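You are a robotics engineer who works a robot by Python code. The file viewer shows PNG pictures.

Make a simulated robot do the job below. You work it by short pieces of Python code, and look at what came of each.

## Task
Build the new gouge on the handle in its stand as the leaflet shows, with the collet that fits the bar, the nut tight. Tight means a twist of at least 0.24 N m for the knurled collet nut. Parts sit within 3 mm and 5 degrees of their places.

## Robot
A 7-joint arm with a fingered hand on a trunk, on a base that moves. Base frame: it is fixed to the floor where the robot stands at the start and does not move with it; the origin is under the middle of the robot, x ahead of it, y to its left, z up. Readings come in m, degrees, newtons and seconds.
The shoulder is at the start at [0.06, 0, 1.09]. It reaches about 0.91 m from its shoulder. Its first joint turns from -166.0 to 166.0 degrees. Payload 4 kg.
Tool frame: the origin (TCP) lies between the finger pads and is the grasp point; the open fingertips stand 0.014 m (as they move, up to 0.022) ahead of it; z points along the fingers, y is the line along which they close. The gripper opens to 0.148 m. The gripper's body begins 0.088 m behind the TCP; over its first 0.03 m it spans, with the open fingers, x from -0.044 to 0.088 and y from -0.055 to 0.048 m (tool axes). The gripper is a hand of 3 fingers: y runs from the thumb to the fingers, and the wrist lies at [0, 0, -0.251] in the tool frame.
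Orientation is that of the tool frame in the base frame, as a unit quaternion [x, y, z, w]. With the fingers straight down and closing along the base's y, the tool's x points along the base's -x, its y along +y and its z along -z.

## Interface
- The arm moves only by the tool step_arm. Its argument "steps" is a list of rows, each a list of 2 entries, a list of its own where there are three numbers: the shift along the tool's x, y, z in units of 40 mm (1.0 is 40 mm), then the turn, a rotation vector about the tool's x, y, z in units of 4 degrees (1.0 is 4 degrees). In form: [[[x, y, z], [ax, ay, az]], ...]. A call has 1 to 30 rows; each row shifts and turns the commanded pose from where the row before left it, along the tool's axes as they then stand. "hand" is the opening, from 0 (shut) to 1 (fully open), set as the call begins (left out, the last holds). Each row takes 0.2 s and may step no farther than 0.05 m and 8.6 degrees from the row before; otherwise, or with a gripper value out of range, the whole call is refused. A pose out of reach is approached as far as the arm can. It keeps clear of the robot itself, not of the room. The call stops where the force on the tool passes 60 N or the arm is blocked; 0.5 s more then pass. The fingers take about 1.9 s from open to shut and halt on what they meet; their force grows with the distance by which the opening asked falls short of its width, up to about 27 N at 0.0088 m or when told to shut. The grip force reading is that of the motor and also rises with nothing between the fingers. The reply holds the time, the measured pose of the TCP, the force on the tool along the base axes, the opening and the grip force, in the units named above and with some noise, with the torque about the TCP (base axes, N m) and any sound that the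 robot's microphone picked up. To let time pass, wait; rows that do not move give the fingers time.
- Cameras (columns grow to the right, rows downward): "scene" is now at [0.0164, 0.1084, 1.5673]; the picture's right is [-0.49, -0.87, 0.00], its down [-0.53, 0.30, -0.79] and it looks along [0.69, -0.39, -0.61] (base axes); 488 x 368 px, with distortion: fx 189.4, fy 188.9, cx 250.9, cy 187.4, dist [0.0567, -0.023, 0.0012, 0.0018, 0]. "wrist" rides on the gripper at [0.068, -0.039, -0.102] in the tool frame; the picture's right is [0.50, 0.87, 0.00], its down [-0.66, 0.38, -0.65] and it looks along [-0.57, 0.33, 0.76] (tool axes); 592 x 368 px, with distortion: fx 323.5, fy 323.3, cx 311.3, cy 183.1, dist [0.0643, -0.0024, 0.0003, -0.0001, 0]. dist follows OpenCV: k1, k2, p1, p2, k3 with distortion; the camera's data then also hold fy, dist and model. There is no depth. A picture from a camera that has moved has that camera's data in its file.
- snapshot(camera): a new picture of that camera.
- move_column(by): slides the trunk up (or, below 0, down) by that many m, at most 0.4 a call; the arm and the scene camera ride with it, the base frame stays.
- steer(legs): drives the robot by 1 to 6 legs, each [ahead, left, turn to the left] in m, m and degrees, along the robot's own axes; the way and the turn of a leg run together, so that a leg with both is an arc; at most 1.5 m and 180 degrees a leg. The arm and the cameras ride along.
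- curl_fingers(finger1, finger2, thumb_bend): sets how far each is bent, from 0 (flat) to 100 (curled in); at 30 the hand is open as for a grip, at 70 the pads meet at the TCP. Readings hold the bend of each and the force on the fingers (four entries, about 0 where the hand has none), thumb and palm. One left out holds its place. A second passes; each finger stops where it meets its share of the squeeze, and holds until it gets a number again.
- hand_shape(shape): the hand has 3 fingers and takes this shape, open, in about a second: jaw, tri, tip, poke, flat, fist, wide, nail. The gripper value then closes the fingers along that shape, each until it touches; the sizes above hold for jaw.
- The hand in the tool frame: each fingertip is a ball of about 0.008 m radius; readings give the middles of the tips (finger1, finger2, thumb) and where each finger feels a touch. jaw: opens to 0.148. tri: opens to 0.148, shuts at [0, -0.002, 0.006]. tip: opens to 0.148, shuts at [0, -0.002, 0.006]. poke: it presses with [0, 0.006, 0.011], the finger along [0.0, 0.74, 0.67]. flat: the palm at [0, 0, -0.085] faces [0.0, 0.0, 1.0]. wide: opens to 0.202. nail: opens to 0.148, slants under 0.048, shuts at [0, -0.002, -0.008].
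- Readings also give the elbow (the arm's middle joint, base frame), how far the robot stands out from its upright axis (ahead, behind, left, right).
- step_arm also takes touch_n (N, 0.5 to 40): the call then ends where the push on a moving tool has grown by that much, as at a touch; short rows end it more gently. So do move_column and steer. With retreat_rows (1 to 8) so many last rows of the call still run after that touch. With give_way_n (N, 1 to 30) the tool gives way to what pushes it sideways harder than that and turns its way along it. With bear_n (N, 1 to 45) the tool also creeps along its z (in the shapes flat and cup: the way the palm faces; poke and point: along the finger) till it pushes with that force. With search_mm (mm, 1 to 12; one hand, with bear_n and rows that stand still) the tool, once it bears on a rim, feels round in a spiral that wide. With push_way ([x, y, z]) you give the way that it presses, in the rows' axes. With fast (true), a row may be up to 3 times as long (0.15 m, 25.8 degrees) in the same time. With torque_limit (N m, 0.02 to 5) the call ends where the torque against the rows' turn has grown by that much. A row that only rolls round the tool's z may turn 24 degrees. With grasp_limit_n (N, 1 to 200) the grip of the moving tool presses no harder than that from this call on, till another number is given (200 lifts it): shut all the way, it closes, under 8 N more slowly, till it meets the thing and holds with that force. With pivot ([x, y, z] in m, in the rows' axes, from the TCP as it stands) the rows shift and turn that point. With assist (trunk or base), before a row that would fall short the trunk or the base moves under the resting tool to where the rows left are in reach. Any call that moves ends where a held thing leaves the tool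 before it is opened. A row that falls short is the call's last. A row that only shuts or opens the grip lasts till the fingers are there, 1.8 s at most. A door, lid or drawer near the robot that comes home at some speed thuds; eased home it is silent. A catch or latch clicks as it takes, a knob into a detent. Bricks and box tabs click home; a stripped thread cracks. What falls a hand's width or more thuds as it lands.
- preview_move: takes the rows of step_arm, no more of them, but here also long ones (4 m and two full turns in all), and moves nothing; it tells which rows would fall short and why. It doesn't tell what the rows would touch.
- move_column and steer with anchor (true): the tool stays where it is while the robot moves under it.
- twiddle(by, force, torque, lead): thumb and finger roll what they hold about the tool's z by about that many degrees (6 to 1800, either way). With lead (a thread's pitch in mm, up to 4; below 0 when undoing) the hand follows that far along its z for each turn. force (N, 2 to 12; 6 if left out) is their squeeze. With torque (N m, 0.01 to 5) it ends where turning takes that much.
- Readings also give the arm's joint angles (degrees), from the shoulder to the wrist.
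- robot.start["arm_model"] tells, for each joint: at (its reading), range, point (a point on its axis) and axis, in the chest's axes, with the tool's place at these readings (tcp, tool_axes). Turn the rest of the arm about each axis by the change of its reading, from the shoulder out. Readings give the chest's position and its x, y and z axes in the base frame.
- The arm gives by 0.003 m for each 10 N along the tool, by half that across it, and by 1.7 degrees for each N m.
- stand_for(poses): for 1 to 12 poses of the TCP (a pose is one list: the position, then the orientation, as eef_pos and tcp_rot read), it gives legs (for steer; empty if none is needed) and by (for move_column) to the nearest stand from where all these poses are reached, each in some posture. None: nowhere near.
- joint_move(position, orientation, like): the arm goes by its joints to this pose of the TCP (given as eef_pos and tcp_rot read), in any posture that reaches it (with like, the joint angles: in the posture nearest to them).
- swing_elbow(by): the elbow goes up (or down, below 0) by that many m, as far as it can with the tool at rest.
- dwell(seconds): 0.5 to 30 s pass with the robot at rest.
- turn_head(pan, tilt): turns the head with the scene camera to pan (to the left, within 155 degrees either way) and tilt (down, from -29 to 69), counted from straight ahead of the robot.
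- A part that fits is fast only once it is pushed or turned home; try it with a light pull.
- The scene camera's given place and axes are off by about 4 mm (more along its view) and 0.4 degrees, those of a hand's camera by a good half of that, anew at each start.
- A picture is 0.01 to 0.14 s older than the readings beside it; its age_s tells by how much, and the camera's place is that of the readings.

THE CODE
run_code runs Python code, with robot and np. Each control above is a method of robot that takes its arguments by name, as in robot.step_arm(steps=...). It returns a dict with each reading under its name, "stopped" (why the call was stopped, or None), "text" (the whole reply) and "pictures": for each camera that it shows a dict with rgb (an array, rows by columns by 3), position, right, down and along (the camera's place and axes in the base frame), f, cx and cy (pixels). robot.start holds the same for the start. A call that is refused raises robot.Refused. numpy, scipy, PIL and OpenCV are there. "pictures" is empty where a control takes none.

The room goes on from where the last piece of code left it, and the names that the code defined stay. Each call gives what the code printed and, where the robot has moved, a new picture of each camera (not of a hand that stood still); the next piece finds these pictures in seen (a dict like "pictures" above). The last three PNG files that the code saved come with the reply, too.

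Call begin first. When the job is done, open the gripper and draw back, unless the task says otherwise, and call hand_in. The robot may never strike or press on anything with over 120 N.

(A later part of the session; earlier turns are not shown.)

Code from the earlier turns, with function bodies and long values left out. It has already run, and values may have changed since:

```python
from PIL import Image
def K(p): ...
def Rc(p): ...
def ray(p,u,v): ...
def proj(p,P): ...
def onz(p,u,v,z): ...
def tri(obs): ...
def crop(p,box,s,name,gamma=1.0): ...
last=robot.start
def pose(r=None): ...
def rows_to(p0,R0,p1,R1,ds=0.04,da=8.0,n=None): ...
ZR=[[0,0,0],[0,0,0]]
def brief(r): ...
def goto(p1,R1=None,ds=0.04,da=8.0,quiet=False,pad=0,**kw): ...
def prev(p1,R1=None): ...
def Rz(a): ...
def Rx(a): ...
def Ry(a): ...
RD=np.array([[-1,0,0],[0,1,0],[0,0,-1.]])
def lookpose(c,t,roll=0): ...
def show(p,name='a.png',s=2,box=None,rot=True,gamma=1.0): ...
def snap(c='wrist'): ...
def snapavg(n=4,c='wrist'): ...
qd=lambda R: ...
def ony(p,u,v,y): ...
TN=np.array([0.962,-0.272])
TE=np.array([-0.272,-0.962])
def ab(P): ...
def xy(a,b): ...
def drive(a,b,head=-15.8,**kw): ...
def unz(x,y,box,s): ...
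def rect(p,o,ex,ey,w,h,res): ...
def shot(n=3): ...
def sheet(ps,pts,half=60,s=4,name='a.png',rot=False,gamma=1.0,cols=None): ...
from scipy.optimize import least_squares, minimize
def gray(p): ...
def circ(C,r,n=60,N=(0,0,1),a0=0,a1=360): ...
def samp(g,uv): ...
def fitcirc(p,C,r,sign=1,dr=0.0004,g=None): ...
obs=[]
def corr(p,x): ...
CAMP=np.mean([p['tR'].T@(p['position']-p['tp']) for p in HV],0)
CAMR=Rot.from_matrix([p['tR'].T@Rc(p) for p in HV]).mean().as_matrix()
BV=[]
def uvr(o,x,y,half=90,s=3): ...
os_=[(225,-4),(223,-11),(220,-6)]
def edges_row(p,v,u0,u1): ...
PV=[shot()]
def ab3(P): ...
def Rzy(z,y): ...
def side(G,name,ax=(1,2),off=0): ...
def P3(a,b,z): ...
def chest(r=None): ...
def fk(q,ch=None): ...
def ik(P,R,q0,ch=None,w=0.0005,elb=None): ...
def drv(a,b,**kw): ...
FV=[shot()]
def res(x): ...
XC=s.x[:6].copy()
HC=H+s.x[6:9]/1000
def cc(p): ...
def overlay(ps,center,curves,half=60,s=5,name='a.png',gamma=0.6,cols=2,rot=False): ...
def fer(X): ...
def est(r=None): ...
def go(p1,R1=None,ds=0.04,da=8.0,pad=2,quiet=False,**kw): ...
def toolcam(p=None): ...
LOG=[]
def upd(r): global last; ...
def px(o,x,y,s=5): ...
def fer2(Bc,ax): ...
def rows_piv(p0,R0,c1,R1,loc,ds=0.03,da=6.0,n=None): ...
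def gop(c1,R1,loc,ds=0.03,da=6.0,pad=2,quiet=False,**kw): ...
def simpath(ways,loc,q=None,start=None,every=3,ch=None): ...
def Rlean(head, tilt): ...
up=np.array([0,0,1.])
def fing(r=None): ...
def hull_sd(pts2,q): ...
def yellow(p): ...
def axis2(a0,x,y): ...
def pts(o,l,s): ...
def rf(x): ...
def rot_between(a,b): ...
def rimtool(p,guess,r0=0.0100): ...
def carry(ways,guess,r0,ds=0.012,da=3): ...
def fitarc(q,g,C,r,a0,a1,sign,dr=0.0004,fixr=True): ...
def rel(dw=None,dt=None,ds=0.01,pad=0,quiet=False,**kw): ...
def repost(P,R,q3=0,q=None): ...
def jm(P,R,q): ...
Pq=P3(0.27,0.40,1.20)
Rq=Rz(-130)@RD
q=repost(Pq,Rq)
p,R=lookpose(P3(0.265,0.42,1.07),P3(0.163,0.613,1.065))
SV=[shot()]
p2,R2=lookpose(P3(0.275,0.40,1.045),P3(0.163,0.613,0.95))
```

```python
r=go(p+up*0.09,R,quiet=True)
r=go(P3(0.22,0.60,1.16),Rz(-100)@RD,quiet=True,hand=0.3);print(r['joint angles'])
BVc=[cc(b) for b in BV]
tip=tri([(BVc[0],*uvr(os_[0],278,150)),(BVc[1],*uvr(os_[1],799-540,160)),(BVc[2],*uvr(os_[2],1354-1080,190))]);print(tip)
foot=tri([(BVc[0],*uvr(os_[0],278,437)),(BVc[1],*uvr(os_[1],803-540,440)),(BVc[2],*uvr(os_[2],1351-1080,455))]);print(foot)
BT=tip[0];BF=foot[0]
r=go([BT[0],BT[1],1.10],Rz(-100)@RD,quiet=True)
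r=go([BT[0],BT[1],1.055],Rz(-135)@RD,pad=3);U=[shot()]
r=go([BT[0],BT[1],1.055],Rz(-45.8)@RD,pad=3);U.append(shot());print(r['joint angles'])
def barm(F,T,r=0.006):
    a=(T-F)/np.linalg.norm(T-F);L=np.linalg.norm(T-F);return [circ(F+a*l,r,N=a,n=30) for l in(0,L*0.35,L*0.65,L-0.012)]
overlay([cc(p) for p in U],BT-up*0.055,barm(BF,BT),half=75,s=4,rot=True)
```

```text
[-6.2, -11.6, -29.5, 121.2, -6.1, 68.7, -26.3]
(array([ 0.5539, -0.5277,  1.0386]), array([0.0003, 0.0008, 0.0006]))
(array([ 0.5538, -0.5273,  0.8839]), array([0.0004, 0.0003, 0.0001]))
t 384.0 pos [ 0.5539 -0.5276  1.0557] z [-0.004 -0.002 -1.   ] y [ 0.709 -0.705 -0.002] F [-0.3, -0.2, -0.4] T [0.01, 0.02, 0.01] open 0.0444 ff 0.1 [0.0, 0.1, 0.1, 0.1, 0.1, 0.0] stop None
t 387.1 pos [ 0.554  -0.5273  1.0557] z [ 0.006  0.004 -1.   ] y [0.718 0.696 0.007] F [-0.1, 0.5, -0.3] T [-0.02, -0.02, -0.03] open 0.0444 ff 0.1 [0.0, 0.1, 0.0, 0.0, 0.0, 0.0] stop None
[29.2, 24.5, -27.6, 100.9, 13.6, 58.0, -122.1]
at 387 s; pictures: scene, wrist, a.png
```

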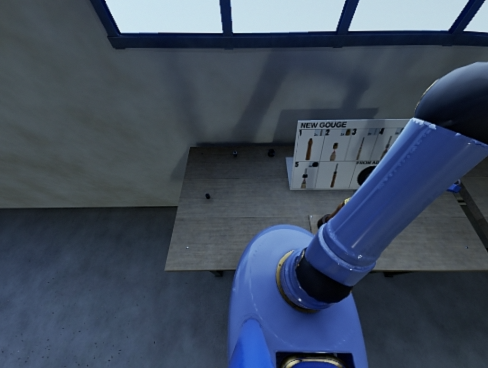

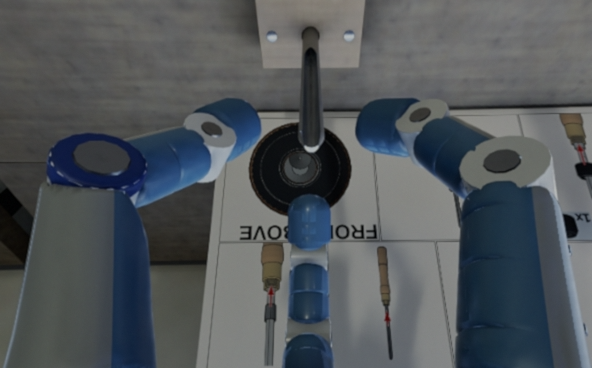

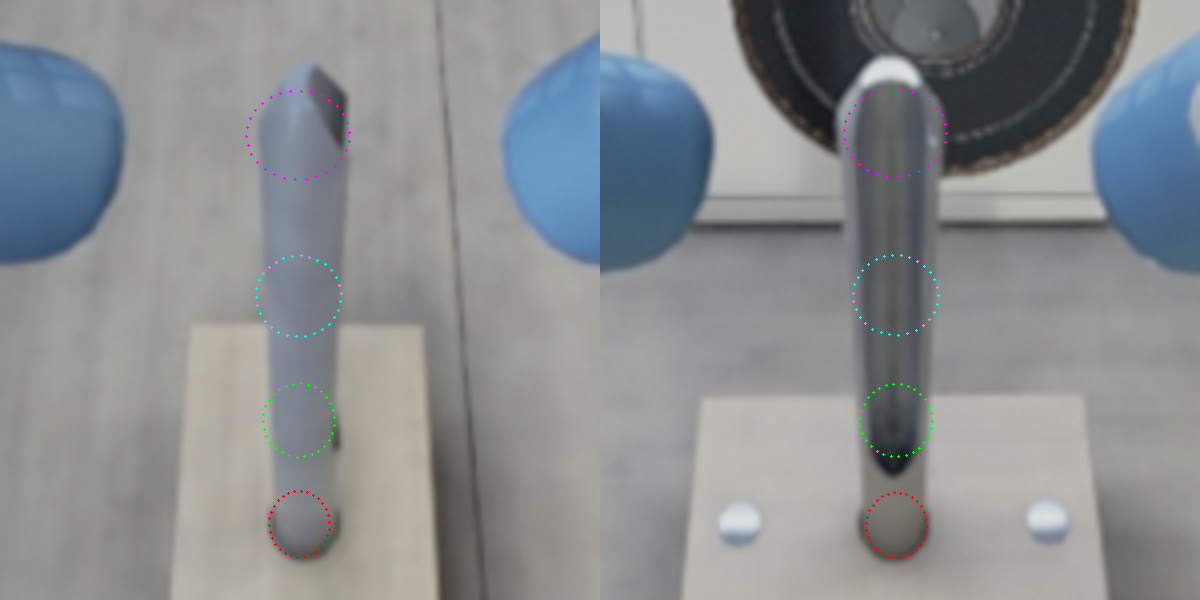

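```python
RB=Rz(-45.8)@RD
r=go([BT[0]-0.0003,BT[1]+0.0002,0.976],RB,ds=0.015,hand=0.22,pad=3)
r=upd(robot.step_arm(steps=[ZR]*14,hand=0,grasp_limit_n=8));fing()
r=upd(robot.dwell(seconds=1.5));fing();print(r['mean force'])
Bg=[shot(3)];Tg=est()[0];print(Tg)
sheet(Bg,[(310,184)],half=184,s=2,gamma=0.6)
```

```text
t 389.0 pos [ 0.5567 -0.5276  0.9758] z [ 0.003 -0.003 -1.   ] y [ 0.718  0.696 -0.   ] F [-0.1, -0.3, -0.2] T [-0.01, -0.01, -0.03] open 0.0326 ff 0.1 [0.0, 0.0, 0.1, 0.1, 0.0, 0.0] stop None
bend [67.0, 68.0, 69.0] f [6.5, 6.5, 6.1, 0.1] ff 7.8 tips [[0.0116, 0.007, 0.006], [-0.0103, 0.0053, 0.0061], [-0.0002, -0.0098, 0.0059]] touch [[0.0062, 0.0044, 0.0056], [-0.0051, 0.003, 0.0058], [0.0013, -0.0042, 0.0061]] F [0.4, 0.5, 0.0]
bend [67.0, 68.0, 69.0] f [6.8, 6.4, 6.3, 0.0] ff 8.4 tips [[0.0122, 0.0074, 0.0058], [-0.0098, 0.0061, 0.0061], [-0.0002, -0.0098, 0.0059]] touch [[0.0058, 0.0049, 0.0069], [-0.0042, 0.0037, 0.0053], [0.001, -0.0046, 0.0064]] F [-0.3, -1.1, -0.1]
[0.0, 0.04, -0.02]
[ 0.556  -0.5282  0.9757]
origin 126 0
at 394 s; pictures: scene, wrist, a.png
```

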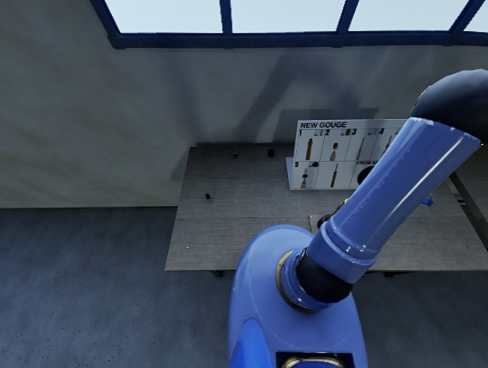

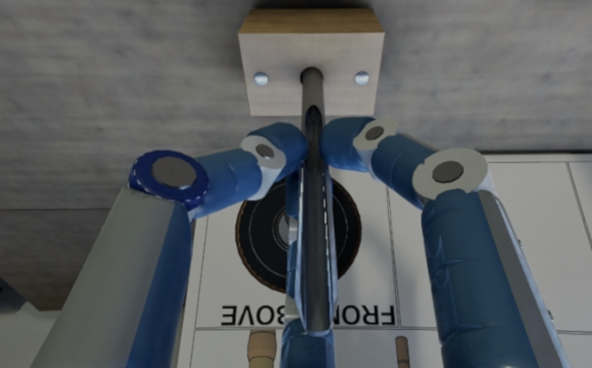

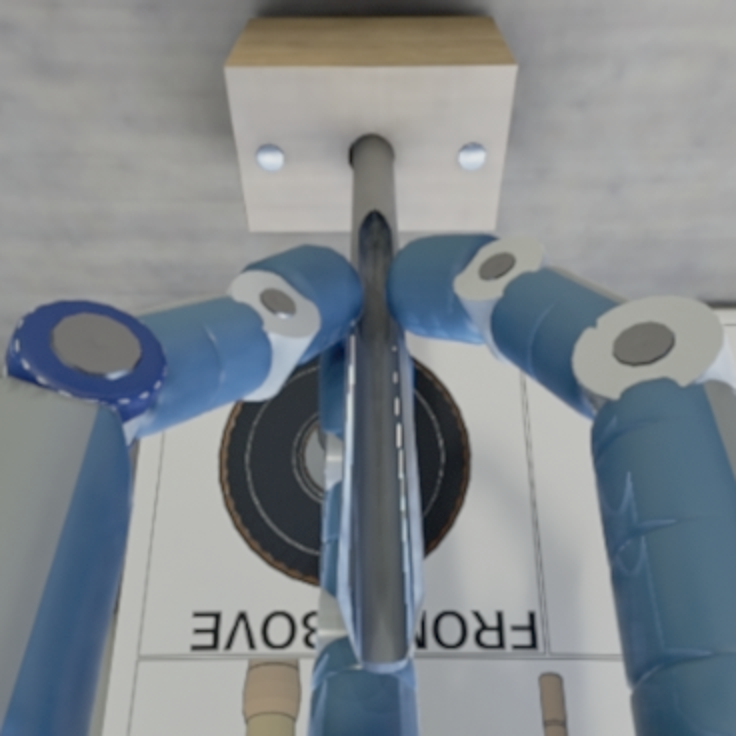

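```python
Ts=[]
for i in range(6):
    r=rel(dw=[0,0,0.01],ds=0.004,pad=3,quiet=True);Bg.append(shot(2));Ts.append(est()[0]);print(Ts[-1],r['mean force'],[r['finger forces'][i] for i in(0,1,4)])
    if r['stopped'] or r['mean force'][2]<-5:break
sheet(Bg[1:],[(311,70)]*6,half=35,s=6,gamma=0.7)
```

```text
[ 0.5543 -0.5278  0.987 ] [-0.31, -0.06, -1.37] [6.7, 6.3, 6.3]
[ 0.5546 -0.5282  0.9965] [0.26, -0.06, -1.28] [6.7, 6.6, 6.3]
[ 0.5544 -0.5267  1.0061] [0.12, 0.01, -1.54] [6.7, 6.5, 5.9]
[ 0.5544 -0.5284  1.0152] [0.1, 0.31, -1.08] [6.7, 6.5, 5.9]
[ 0.5534 -0.5282  1.0252] [0.36, -0.03, -1.43] [6.8, 6.5, 5.9]
[ 0.5548 -0.5276  1.0358] [-0.13, -0.05, -1.74] [7.1, 6.4, 6.3]
origin 276 35
origin 276 35
origin 276 35
origin 276 35
origin 276 35
origin 276 35
at 402 s; pictures: scene, wrist, a.png
```

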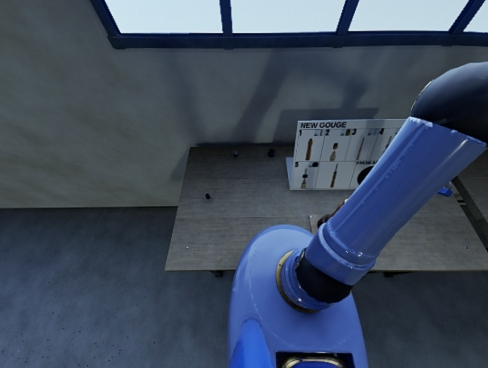

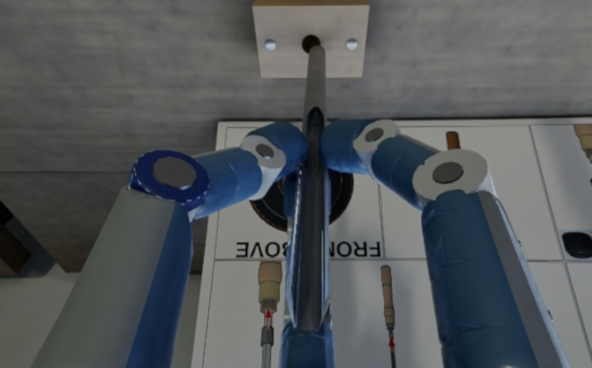

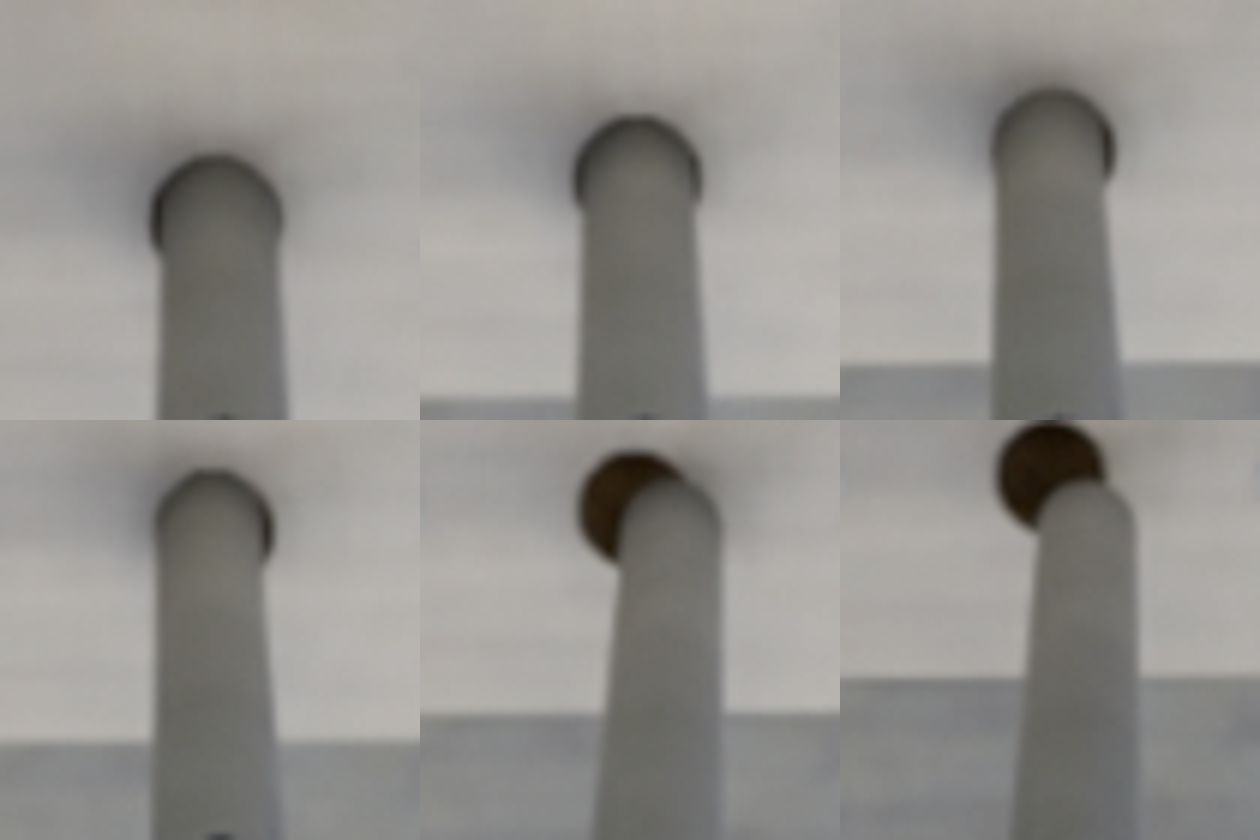

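```python
r=rel(dw=[0,0,0.06],ds=0.01,pad=3);fing()
Bg.append(shot(4))
T=np.array([l['touch'] for l in LOG[-7:] if l.get('touch') and all(t is not None for t in l['touch'])]).mean(0);print(T)
def ccen(T):
    A=2*(T[1:,:2]-T[0,:2]);b=(T[1:,:2]**2).sum(1)-(T[0,:2]**2).sum();c=np.linalg.solve(A,b);return c,np.linalg.norm(T[0,:2]-c)
print(ccen(T),ccen(np.array([l['fingertips'] for l in LOG[-7:]]).mean(0)))
ims=[]
for p in(Bg[0],Bg[4],Bg[6],Bg[7]):
    a=(255*(p['rgb']/255.)**0.7).astype(np.uint8);ims.append(np.array(Image.fromarray(a).crop((272,30,352,350)).resize((240,960),Image.BICUBIC)))
Image.fromarray(np.hstack(ims)).save('a.png')
```

```text
t 404.7 pos [ 0.5547 -0.5268  1.0951] z [ 0.001 -0.003 -1.   ] y [ 0.718  0.696 -0.001] F [-0.2, 0.2, -1.3] T [-0.01, -0.03, 0.01] open 0.0076 ff 7.6 [7.4, 6.6, 0.1, 0.1, 6.6, 0.0] stop None
bend [68.0, 69.0, 69.0] f [7.4, 6.6, 6.6, 0.0] ff 7.6 tips [[0.0112, 0.0066, 0.0055], [-0.0101, 0.0049, 0.0054], [0.0006, -0.0099, 0.0057]] touch [[0.0062, 0.0044, 0.0052], [-0.0052, 0.003, 0.0053], [0.0007, -0.0031, 0.0057]] F [-0.2, 0.2, -1.3]
[[ 0.0062  0.0045  0.0056]
 [-0.0049  0.0035  0.0056]
 [ 0.0009 -0.0038  0.0059]]
(array([0.0008, 0.0021]), np.float64(0.005914356608675172)) (array([0.0012, 0.0018]), np.float64(0.011769878601650805))
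at 405 s; pictures: scene, wrist, a.png
```

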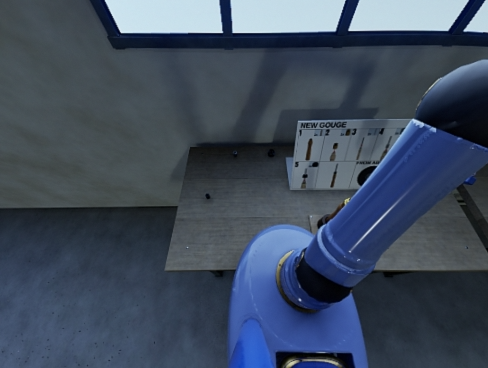

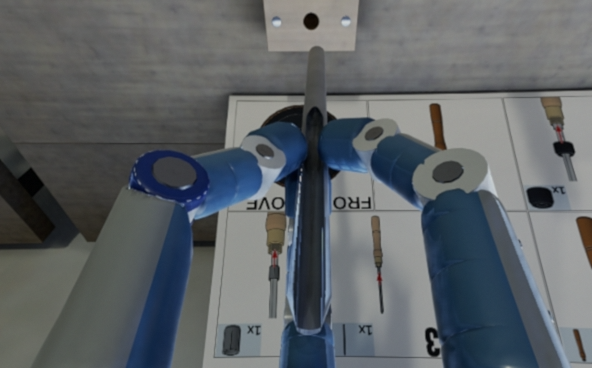

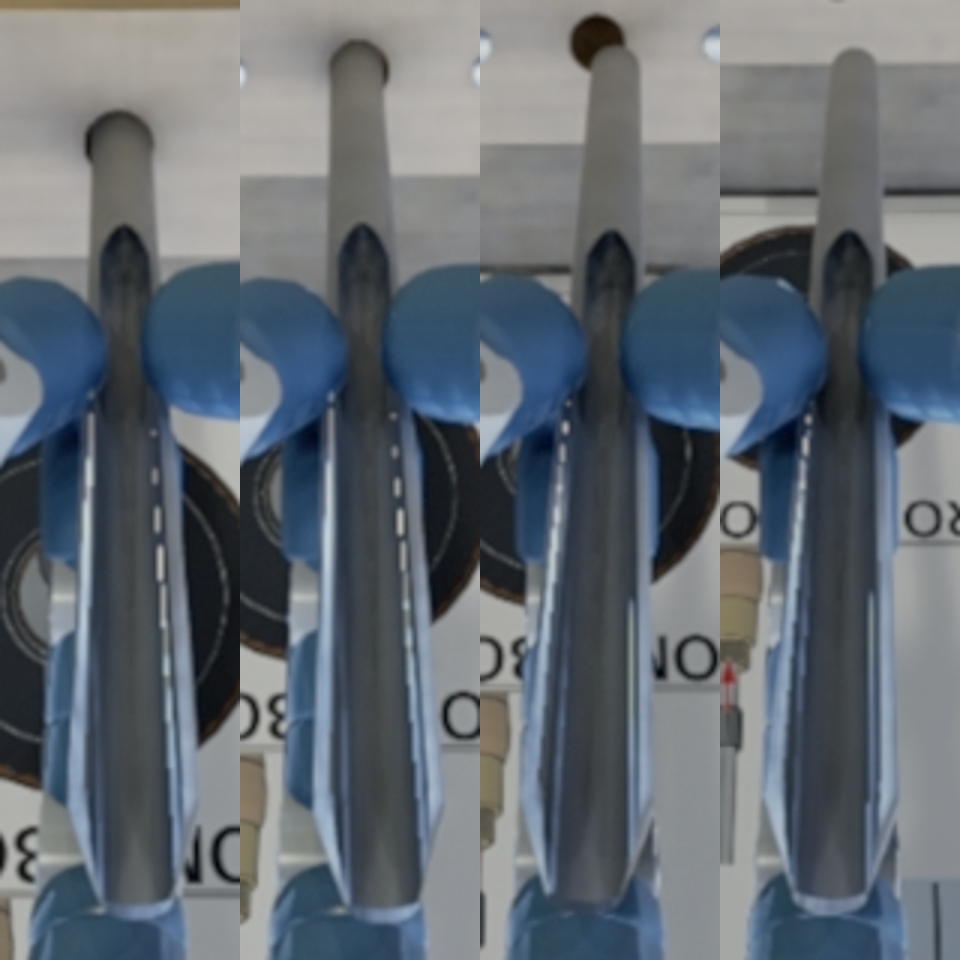

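```python
r=rel(dw=np.r_[TN*0.012,-0.062],ds=0.008,pad=3);print(r['mean force'])
for i in range(22):
    r=rel(dw=[0,0,-0.001],ds=0.001,pad=2,quiet=True)
    print(round(est()[0][2],4),r['mean force'])
    if r['mean force'][2]>0.8:break
Bg.append(shot(4));Tt=est()
crop(Bg[-1],(272,15,352,95),10,'a.png',0.8)
r=rel(dw=[0,0,0.05],ds=0.006,pad=3);fing();Bg.append(shot(4))
crop(Bg[-1],(272,15,352,95),10,'b.png',0.8)
```

```text
t 407.0 pos [ 0.5662 -0.5311  1.0339] z [ 0.001 -0.003 -1.   ] y [ 0.718  0.696 -0.001] F [-0.9, 0.6, -1.0] T [0.0, -0.02, 0.0] open 0.0076 ff 8.3 [7.2, 6.4, 0.1, 0.0, 6.4, 0.0] stop None
[0.03, -0.02, -1.64]
1.0327 [-0.18, 0.01, -1.08]
1.0332 [0.3, 0.01, -1.72]
1.0314 [0.13, -0.05, -1.52]
1.0294 [-0.02, 0.07, -1.44]
1.0288 [0.07, 0.16, -1.36]
1.0273 [0.41, -0.76, -0.92]
1.0267 [-0.14, -0.02, -0.94]
1.0252 [0.32, -0.1, -1.09]
1.0251 [0.31, 0.08, -0.11]
1.0248 [0.03, 0.17, 2.95]
t 417.2 pos [ 0.5681 -0.5305  1.0734] z [ 0.001 -0.003 -1.   ] y [ 0.717  0.697 -0.001] F [-0.6, -1.3, -2.1] T [-0.01, -0.02, -0.01] open 0.0077 ff 7.6 [7.8, 6.5, 0.0, 0.0, 6.5, 0.0] stop None
bend [67.0, 68.0, 69.0] f [7.8, 6.5, 6.5, 0.0] ff 7.6 tips [[0.0112, 0.0066, 0.0055], [-0.0103, 0.0063, 0.0055], [0.0003, -0.0098, 0.0065]] touch [[0.0062, 0.0052, 0.0059], [-0.0053, 0.0032, 0.0055], [0.0012, -0.0034, 0.0068]] F [-0.6, -1.3, -2.1]
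at 417 s; pictures: scene, wrist, a.png, b.png
```

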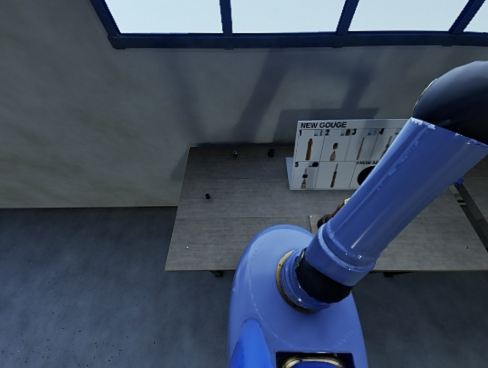

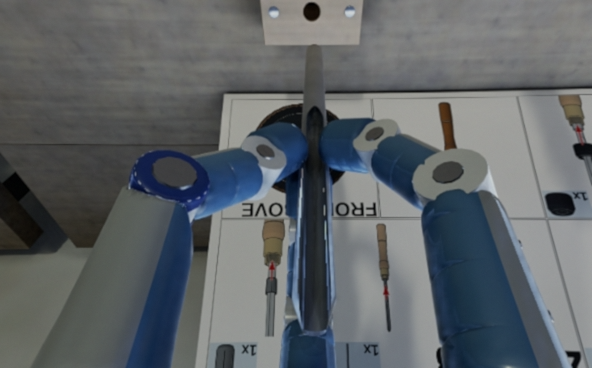

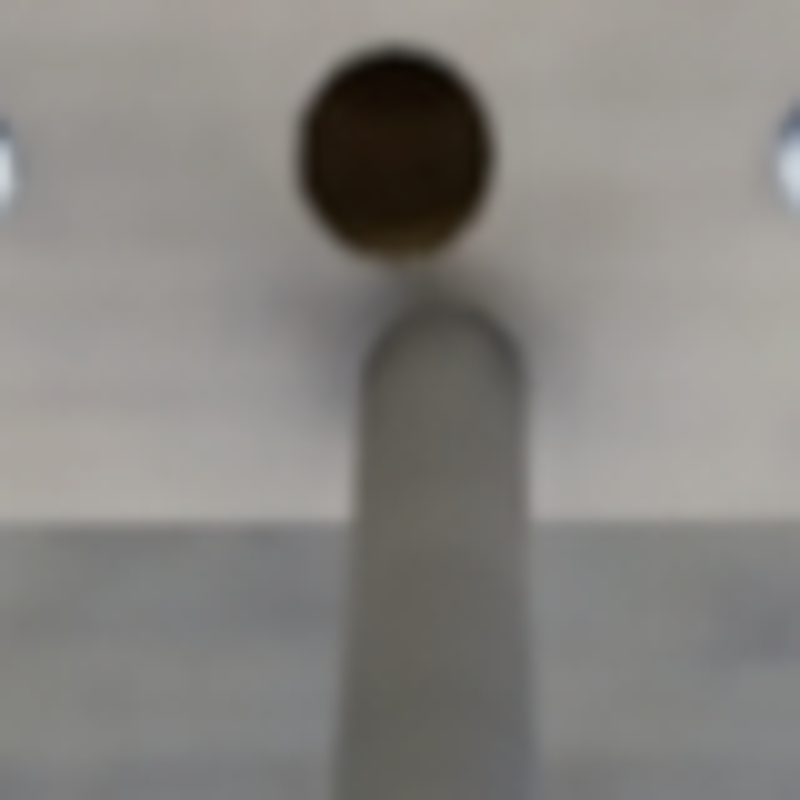

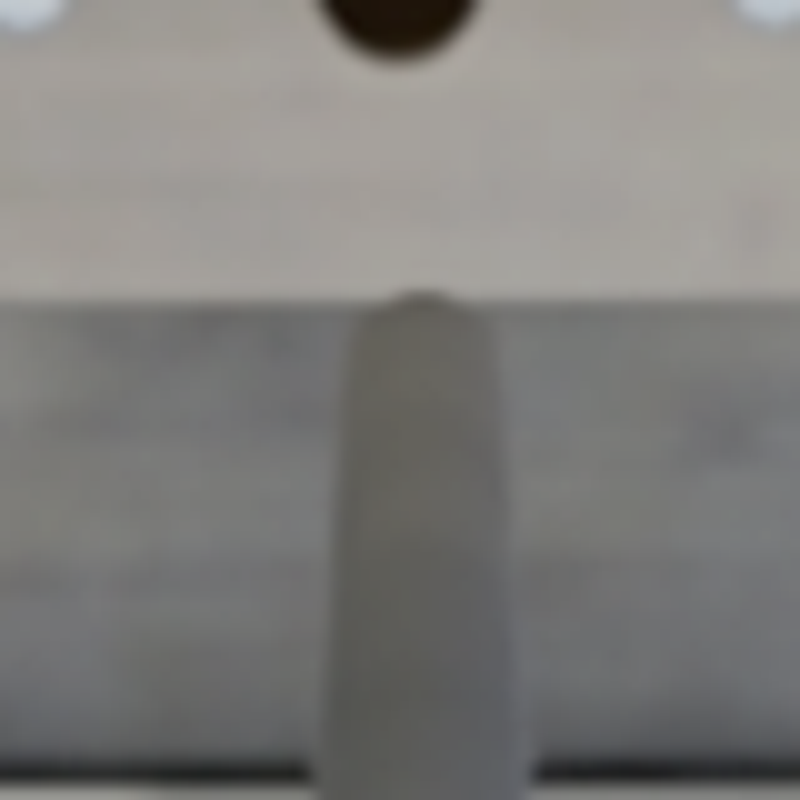

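```python
def blob(p,P,w=6):
    u,v=proj(cc(p),P)
    if not(10<u<580 and 10<v<358): return None
    a=p['rgb'].astype(float);g=a[...,2]-a[...,0]
    for it in range(4):
        iu,iv=int(round(u)),int(round(v));s_=g[iv-w:iv+w+1,iu-w:iu+w+1]
        if s_.shape!=(2*w+1,2*w+1): return None
        bg=np.median(np.r_[s_[0],s_[-1],s_[:,0],s_[:,-1]]);m=np.clip((s_-bg)/(max(s_.max()-bg,1))*2.5-0.5,0,1)
        if s_.max()-bg<8: return None
        yy,xx=np.mgrid[-w:w+1,-w:w+1];u=iu+(m*xx).sum()/m.sum();v=iv+(m*yy).sum()/m.sum()
    return u,v,m.sum()
hole=np.array([0.5538,-0.5273,0.887])
scr=[hole+np.r_[TE*0.0295,0],hole-np.r_[TE*0.0295,0]]
views=BV+U+Bg
OB=[]
for j,Pq in enumerate(scr):
    for i,p in enumerate(views):
        b=blob(p,Pq,w=9)
        if b: 
            e=np.array(b[:2])-proj(cc(p),Pq);print(j,i,np.round(b,1),e.round(1));OB.append((j,p,b[0],b[1]))
```

```text
0 0 [275.5  29.8  80. ] [-1.3 -0.8]
0 1 [317.7  60.3 247.6] [3.9 1.7]
0 2 [345.6  22.7  80.2] [ 1.5 -0.9]
0 3 [312.4  72.3 234.4] [1.5 0.2]
0 4 [271.1  35.7  88.7] [-0.5 -0.7]
0 5 [260.3  78.5 144.1] [-1.1  2.8]
0 6 [262.8  72.2 134.2] [-1.1  2.3]
0 7 [264.5  65.2 119.8] [-3.7  1. ]
0 8 [265.8  60.3 113.2] [0.4 0.4]
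0 9 [267.1  53.7 109.3] [-1.5 -0.1]
0 10 [268.8  49.9 104.5] [-2.  -1.4]
0 11 [269.3  44.3  95.4] [-0.8  1. ]
0 12 [275.7  21.   71.2] [0.  0.1]
0 13 [266.6  30.6 118.3] [-1.2  2. ]
1 0 [347.4  30.3  67.3] [ 1.2 -1.3]
1 2 [273.1  21.9  82.1] [-1.  -0.4]
1 4 [348.8  35.   78. ] [ 2.  -1.1]
1 5 [361.4  77.9 130.6] [2.  2.3]
1 6 [359.6  71.7 125.6] [2.4 1.9]
1 7 [358.5  64.6 116.1] [-0.4  0.5]
1 8 [356.2  59.8 106.9] [ 3.3 -0.2]
1 9 [355.1  53.2 100. ] [ 1.5 -0.4]
1 10 [353.8  49.3  92.2] [ 1.  -1.8]
1 11 [351.5  43.7  93.9] [1.9 0.4]
1 12 [345.5  20.4  65.8] [ 2.6 -0.5]
1 13 [355.1  29.8 113.7] [1.5 1.4]
at 417 s; pictures: none, as the robot has not moved
```

```python
OB=[o for o in OB if not(o[0]==0 and (o[1] is BV[1] or o[1] is U[0]))]
# ferrule standing on the table: top known at 0.881
FO=[(FV[1],*proj(cc(FV[1]),np.array([1.0111,0.0329,0.8777]))),(FV[2],*proj(cc(FV[2]),np.array([1.0101,0.0338,0.8777]))),(PV[2],373,159.5)]
def avgpose(p):
    # average the two noisy pose sources
    q=dict(p);q['position']=(np.array(p['position'])+p['tp']+Rc(p)@CAMR.T@CAMP)/2;return q
ALL=[(0,avgpose(p),u,v) for p,u,v in obs]+[(1+j,avgpose(p),u,v) for j,p,u,v in OB]+[(3,avgpose(p),u,v) for p,u,v in FO]
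X0=np.array([HC,scr[0],scr[1],[1.0104,0.0335,0.880]])
def res2(x):
    Ps=X0+x[6:].reshape(-1,3)/1000;o=[]
    for j,p,u,v in ALL:
        q=corr(p,x);oo,d=ray(q,u,v);w=(Ps[j]-oo);e=w-d*(w@d);o+=list((Rc(q).T@e)[:2]*1000/0.7)
    return np.array(o+list(x[:2]/1.8)+[x[2]/2.5]+list(x[3:6]/0.2)+[(Ps[3,2]-0.8808)*1000/0.7,(Ps[0,2]-1.0583)*1000/1.0])
s=least_squares(res2,np.r_[XC,np.zeros(12)]);print(XC,s.x[:6]);print(X0+s.x[6:].reshape(-1,3)/1000);print(np.std(s.fun[:-8])*0.7)
J=s.jac;print(np.sqrt(np.diag(np.linalg.inv(J.T@J))))
```

```text
[ 0.7253 -1.6717 -2.6948 -0.03    0.1623  0.0301] [ 0.9269 -1.6969 -3.0888 -0.3063  0.0977 -0.1219]
[[ 0.5307 -0.3125  1.0597]
 [ 0.5462 -0.5559  0.8909]
 [ 0.5621 -0.4979  0.891 ]
 [ 1.0104  0.0333  0.8799]]
0.44007739309467914
[0.4413 0.6045 1.3135 0.135  0.1408 0.1493 0.2018 0.1904 0.745  0.4134
 0.4323 1.8171 0.4962 0.3338 1.8231 0.543  0.4625 0.5855]
at 417 s; pictures: none, as the robot has not moved
```

```python
XC=s.x[:6].copy();HC=np.array([0.5307,-0.3130,1.0595]);FT=HC+up*0.0185
LB=0.1345
CD=np.array([-0.866,0.5,0]) # away from camera, tool frame
def barend(u,v,p):
    q=toolcam(p);return onz(q,u,v,LB)+CD*0.006
e_=barend(313.7,43.7,Bg[-1]);g_=np.array([0.001,0.002,0.006]);print(e_,np.degrees((e_-g_)[:2]/0.1285))
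tp,tR=est()
r=go([tp[0],tp[1],1.235],RB,ds=0.012,quiet=True);fing();print(r['joint angles'])
r=go([HC[0]+0.01,HC[1]-0.1,1.24],RB,ds=0.012,quiet=True);fing()
r=go([HC[0],HC[1],1.24],RB,ds=0.012,pad=4);fing();print(r['joint angles'])
p=shot(4);crop(p,(272,5,352,85),10,'a.png',0.8)
```

```text
[0.0004 0.0032 0.1345] [-0.2606  0.527 ]
bend [68.0, 68.0, 69.0] f [7.3, 6.1, 6.5, 0.0] ff 8.3 tips [[0.0112, 0.0066, 0.0055], [-0.0103, 0.0063, 0.0055], [0.0003, -0.0098, 0.0065]] touch [[0.0059, 0.0046, 0.0056], [-0.0054, 0.0026, 0.0045], [0.0008, -0.0045, 0.0056]] F [1.1, 0.2, -1.2]
[27.2, 18.9, -30.6, 76.0, 9.6, 87.5, -116.8]
bend [67.0, 68.0, 69.0] f [7.3, 6.2, 6.2, 0.0] ff 7.6 tips [[0.0112, 0.0066, 0.0055], [-0.0103, 0.0063, 0.0055], [0.0003, -0.0098, 0.0065]] touch [[0.0064, 0.0051, 0.0051], [-0.005, 0.0032, 0.0048], [0.0014, -0.0037, 0.0059]] F [-0.2, 0.0, -1.5]
t 426.0 pos [ 0.5312 -0.3132  1.2402] z [-0.004 -0.    -1.   ] y [ 0.717  0.697 -0.003] F [0.2, 0.1, -1.5] T [0.0, -0.02, 0.0] open 0.0077 ff 8.2 [7.2, 6.0, 0.0, 0.0, 6.3, 0.0] stop None
bend [67.0, 68.0, 69.0] f [7.2, 6.0, 6.3, 0.0] ff 8.2 tips [[0.0112, 0.0066, 0.0055], [-0.0103, 0.0063, 0.0055], [-0.0002, -0.0088, 0.0052]] touch [[0.0062, 0.0048, 0.0043], [-0.005, 0.0027, 0.0051], [0.0012, -0.0037, 0.0065]] F [0.2, 0.1, -1.5]
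[13.8, -19.5, -16.3, 114.3, -5.4, 84.7, -88.7]
at 426 s; pictures: scene, wrist, a.png
```

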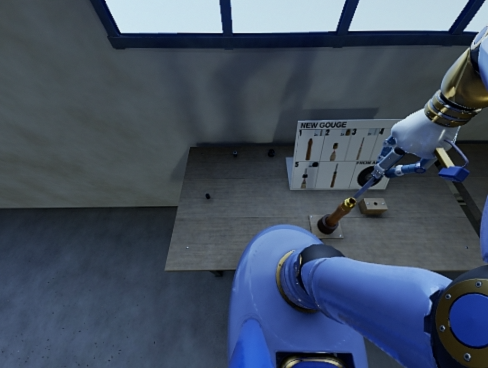

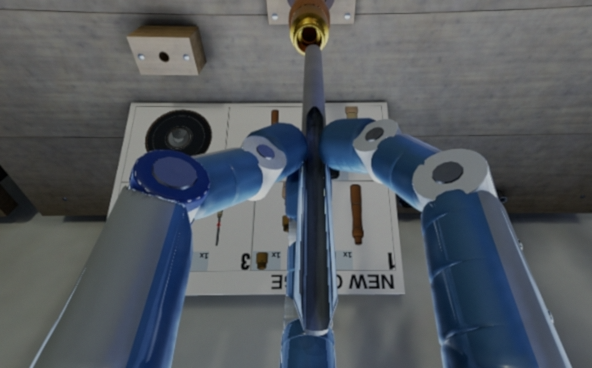

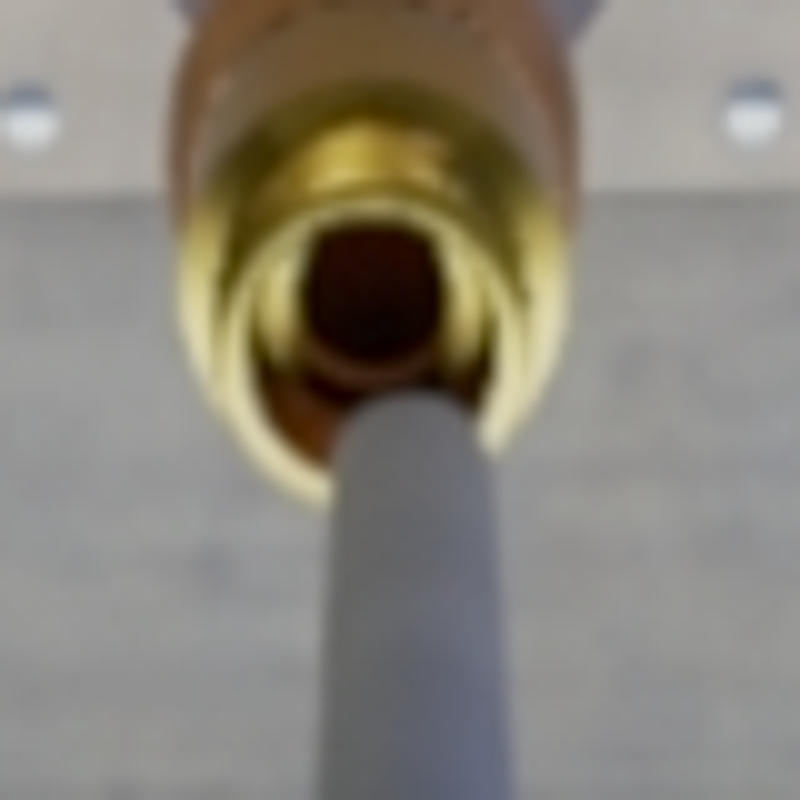

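```python
e_=barend(312.8,43.5,p);tp,tR=est();q=toolcam(p);fz=tR.T@(FT-tp)
c=onz(q,272+37.5-.5,5+34.8-.5,fz[2]);print('end',e_,'ferrule by pose',fz,'by sight',c)
print('bar dir world',tR@(e_-g_)/0.1285)
d=tR@(c-e_);print(d)
r=rel(dw=[d[0],d[1],d[2]+0.004],ds=0.006,pad=4)
p=shot(4);crop(p,(272,10,352,90),10,'a.png',0.8)
tp,tR=est();fz=tR.T@(FT-tp);print(fz)
```

```text
end [0.0002 0.0026 0.1345] ferrule by pose [-0.0005  0.0014  0.1623] by sight [-0.0011  0.0001  0.1623]
bar dir world [ 0.0039 -0.001  -1.    ]
[-0.0009 -0.0027 -0.0278]
t 427.7 pos [ 0.5293 -0.3154  1.2159] z [-0.004  0.002 -1.   ] y [ 0.72   0.694 -0.002] F [0.6, 0.2, -1.4] T [0.0, 0.0, 0.02] open 0.0079 ff 8.4 [7.4, 5.7, 0.0, 0.1, 5.8, 0.0] stop None
[0.0007 0.0036 0.1379]
at 428 s; pictures: scene, wrist, a.png
```

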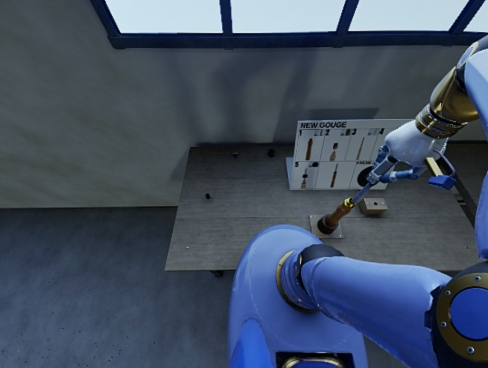

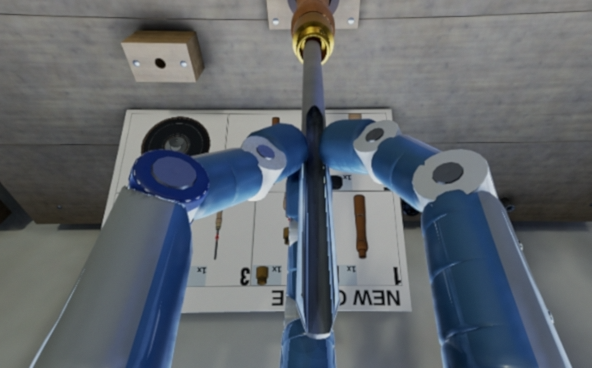

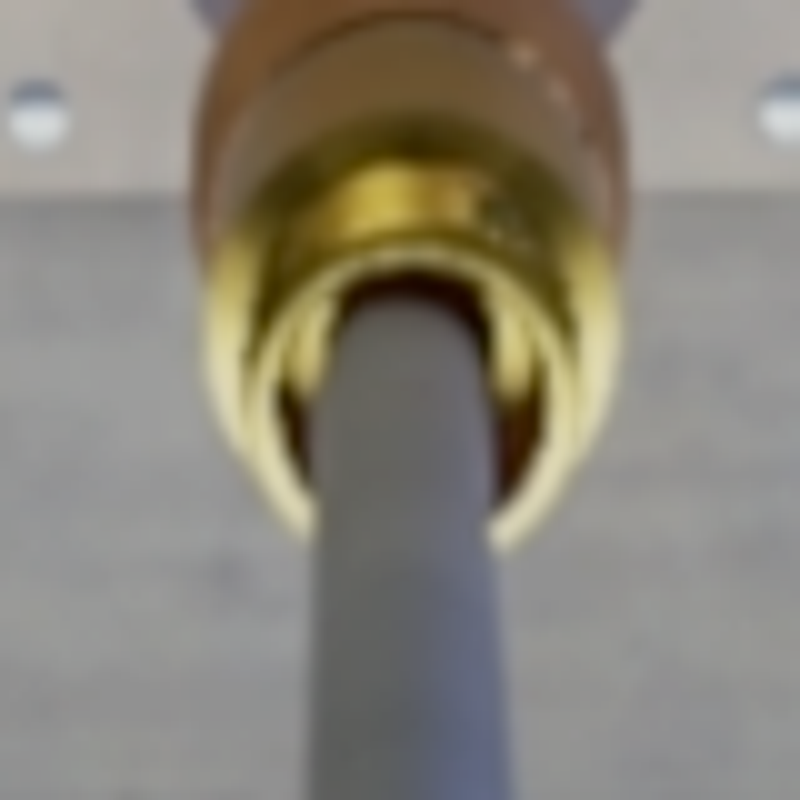

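```python
def fixbar(p,uv_end,uv_mouth,dz=0):
    e_=barend(*uv_end,p);tp,tR=est();q=toolcam(p);fz=tR.T@(FT-tp)
    c=onz(q,*uv_mouth,fz[2]);print('end',e_,'mouth',c,'by pose',fz)
    bd=tR@(e_-g_);bd/=np.linalg.norm(bd);print('bar dir',bd)
    Rn=rot_between(bd,-up)@tR
    tgt=tp+tR@c;tgt[2]=(tp+tR@e_)[2]+dz
    rows,_=rows_piv(tp,tR,tgt,Rn,e_,ds=0.002,da=0.5)
    r=upd(robot.step_arm(steps=rows+[ZR]*4));brief(r)
fixbar(p,(311.8,39.0),(312.8,51.2))
p=shot(4);crop(p,(272,10,352,90),10,'a.png',0.8);fing()
```

```text
end [0.0024 0.0005 0.1345] mouth [-0.0001  0.0028  0.1379] by pose [0.0007 0.0036 0.1379]
bar dir [-0.0193  0.0011 -0.9998]
t 429.2 pos [ 0.5317 -0.315   1.2165] z [ 0.016 -0.004 -1.   ] y [0.72  0.694 0.008] F [-0.9, -0.7, -1.3] T [-0.01, 0.0, -0.02] open 0.0074 ff 7.9 [7.3, 5.8, 0.0, 0.0, 5.7, 0.1] stop None
bend [68.0, 68.0, 69.0] f [7.3, 5.8, 5.7, 0.1] ff 7.9 tips [[0.0112, 0.0066, 0.0055], [-0.01, 0.0055, 0.006], [-0.0001, -0.0094, 0.0061]] touch [[0.0061, 0.0053, 0.0049], [-0.0048, 0.0037, 0.0058], [0.0008, -0.0035, 0.0061]] F [-0.9, -0.7, -1.3]
at 429 s; pictures: scene, wrist, a.png
```

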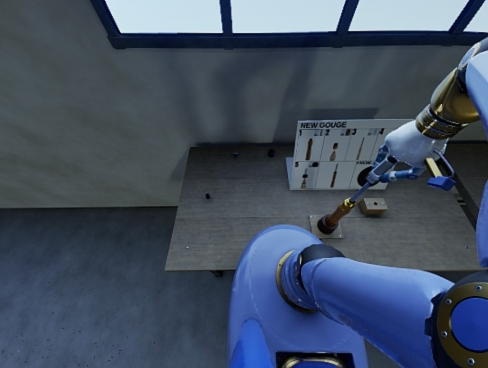

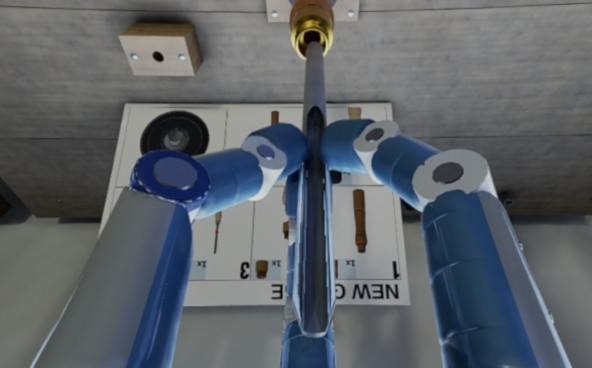

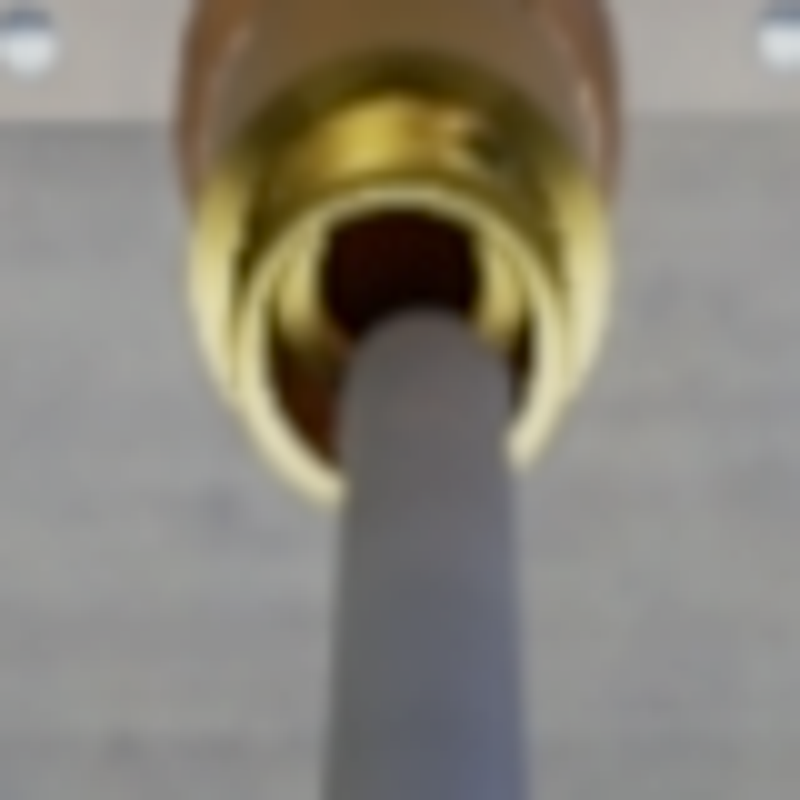

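```python
e_=barend(272+42.7-.5,10+30.7-.5,p);tp,tR=est();q=toolcam(p);fz=tR.T@(FT-tp);c=onz(q,272+40-.5,10+35.3-.5,fz[2]);d=tR@(c-e_);print(e_,c,d)
r=rel(dw=[d[0]*0.7,d[1]*0.7,-0.008],ds=0.002,pad=2)
p1=shot(3)
r=rel(dw=[0,0,-0.026],ds=0.001,touch_n=2.5);fing()
tp,tR=est();print('end z',(tp+tR@e_)[2])
p2=shot(3);sheet([p1,p2],[(312,55)]*2,half=40,s=7,gamma=0.8)
```

```text
[0.0026 0.0023 0.1345] [ 0.003  -0.0001  0.1386] [-0.002  -0.0014 -0.0041]
t 430.7 pos [ 0.5293 -0.3166  1.2093] z [ 0.016 -0.004 -1.   ] y [0.72  0.694 0.008] F [0.4, 0.0, -1.2] T [0.0, 0.04, 0.0] open 0.0073 ff 8.3 [7.3, 5.7, 0.0, 0.0, 5.7, 0.0] stop None
t 436.2 pos [ 0.5304 -0.315   1.1826] z [ 0.016 -0.004 -1.   ] y [0.72  0.694 0.008] F [-0.8, 0.4, -1.1] T [-0.04, 0.01, 0.0] open 0.0078 ff 7.8 [7.6, 6.4, 0.0, 0.0, 5.9, 0.0] stop None
bend [68.0, 68.0, 69.0] f [7.6, 6.4, 5.9, 0.0] ff 7.8 tips [[0.0112, 0.0066, 0.0055], [-0.0099, 0.0057, 0.0044], [-0.0002, -0.0102, 0.0066]] touch [[0.0061, 0.0049, 0.0048], [-0.005, 0.0029, 0.0053], [0.0013, -0.0039, 0.0059]] F [-0.8, 0.4, -1.1]
end z 1.047962255639779
origin 272 15
origin 272 15
at 436 s; pictures: scene, wrist, a.png
```

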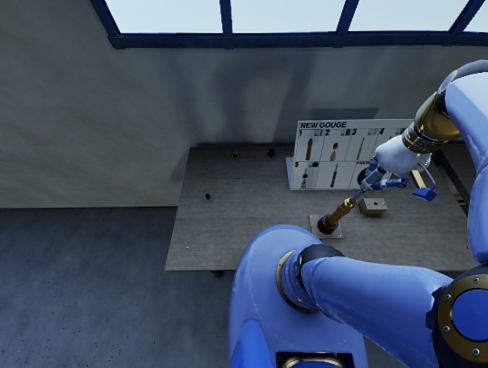

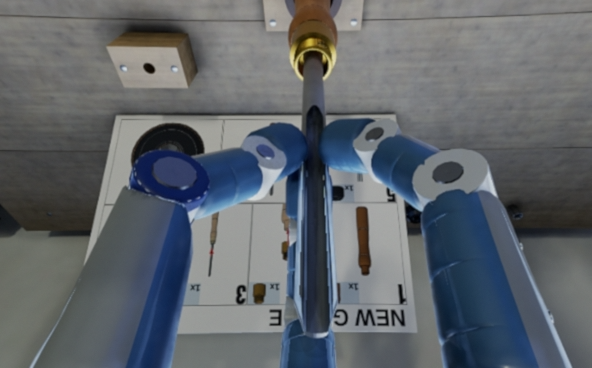

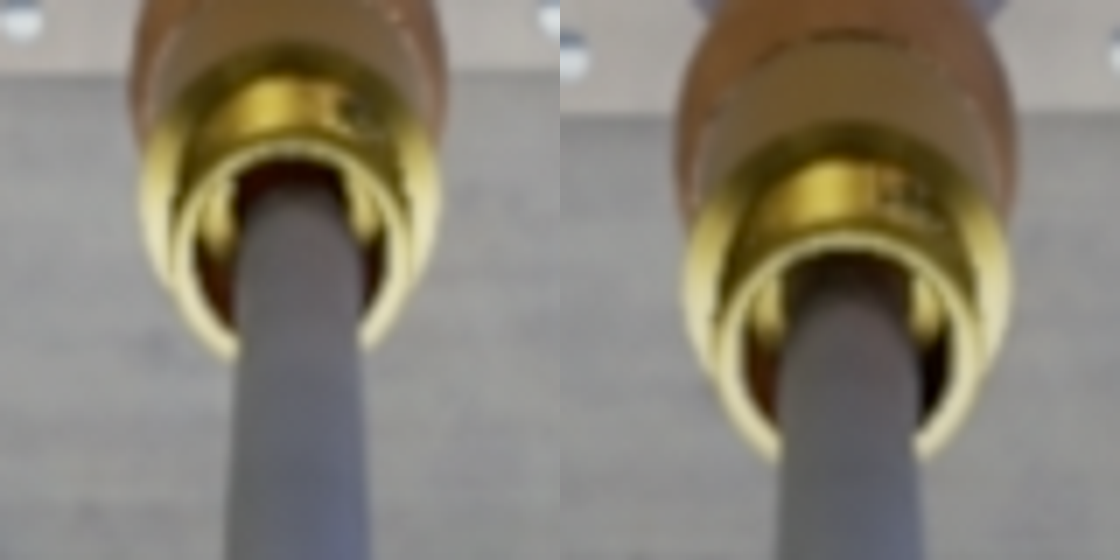

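```python
for i in range(4):
    r=rel(dw=[0,0,-0.018],ds=0.001,touch_n=2.5,quiet=True)
    st=r['stopped'];r=upd(robot.dwell(seconds=0.5));tp,tR=est();print('end z',(tp+tR@e_)[2],r['mean force'],r['wrist_torque'])
    if st:break
fing()
```

```text
end z 1.0304546898804883 [-0.21, -0.29, -1.61] [0.0, 0.04, 0.0]
!! stopped in row 18: the force on the tool changed by as much as was asked; the commanded pose now lies on the row's line, as far along as the tool got ['heard: snap', "stopped in row 18: the force on the tool changed by as much as was asked; the commanded pose now lies on the row's line, as far along as the tool got"]
end z 1.0150603890701273 [0.17, -0.02, -2.62] [0.02, -0.02, -0.01]
bend [67.0, 68.0, 69.0] f [7.5, 5.7, 5.9, 0.0] ff 7.7 tips [[0.0112, 0.0066, 0.0055], [-0.0106, 0.0058, 0.0059], [0.0001, -0.0102, 0.0057]] touch [[0.0059, 0.0043, 0.0044], [-0.0048, 0.003, 0.005], [0.0016, -0.0041, 0.0064]] F [-0.3, -1.1, -3.9]
at 446 s; pictures: scene, wrist
```

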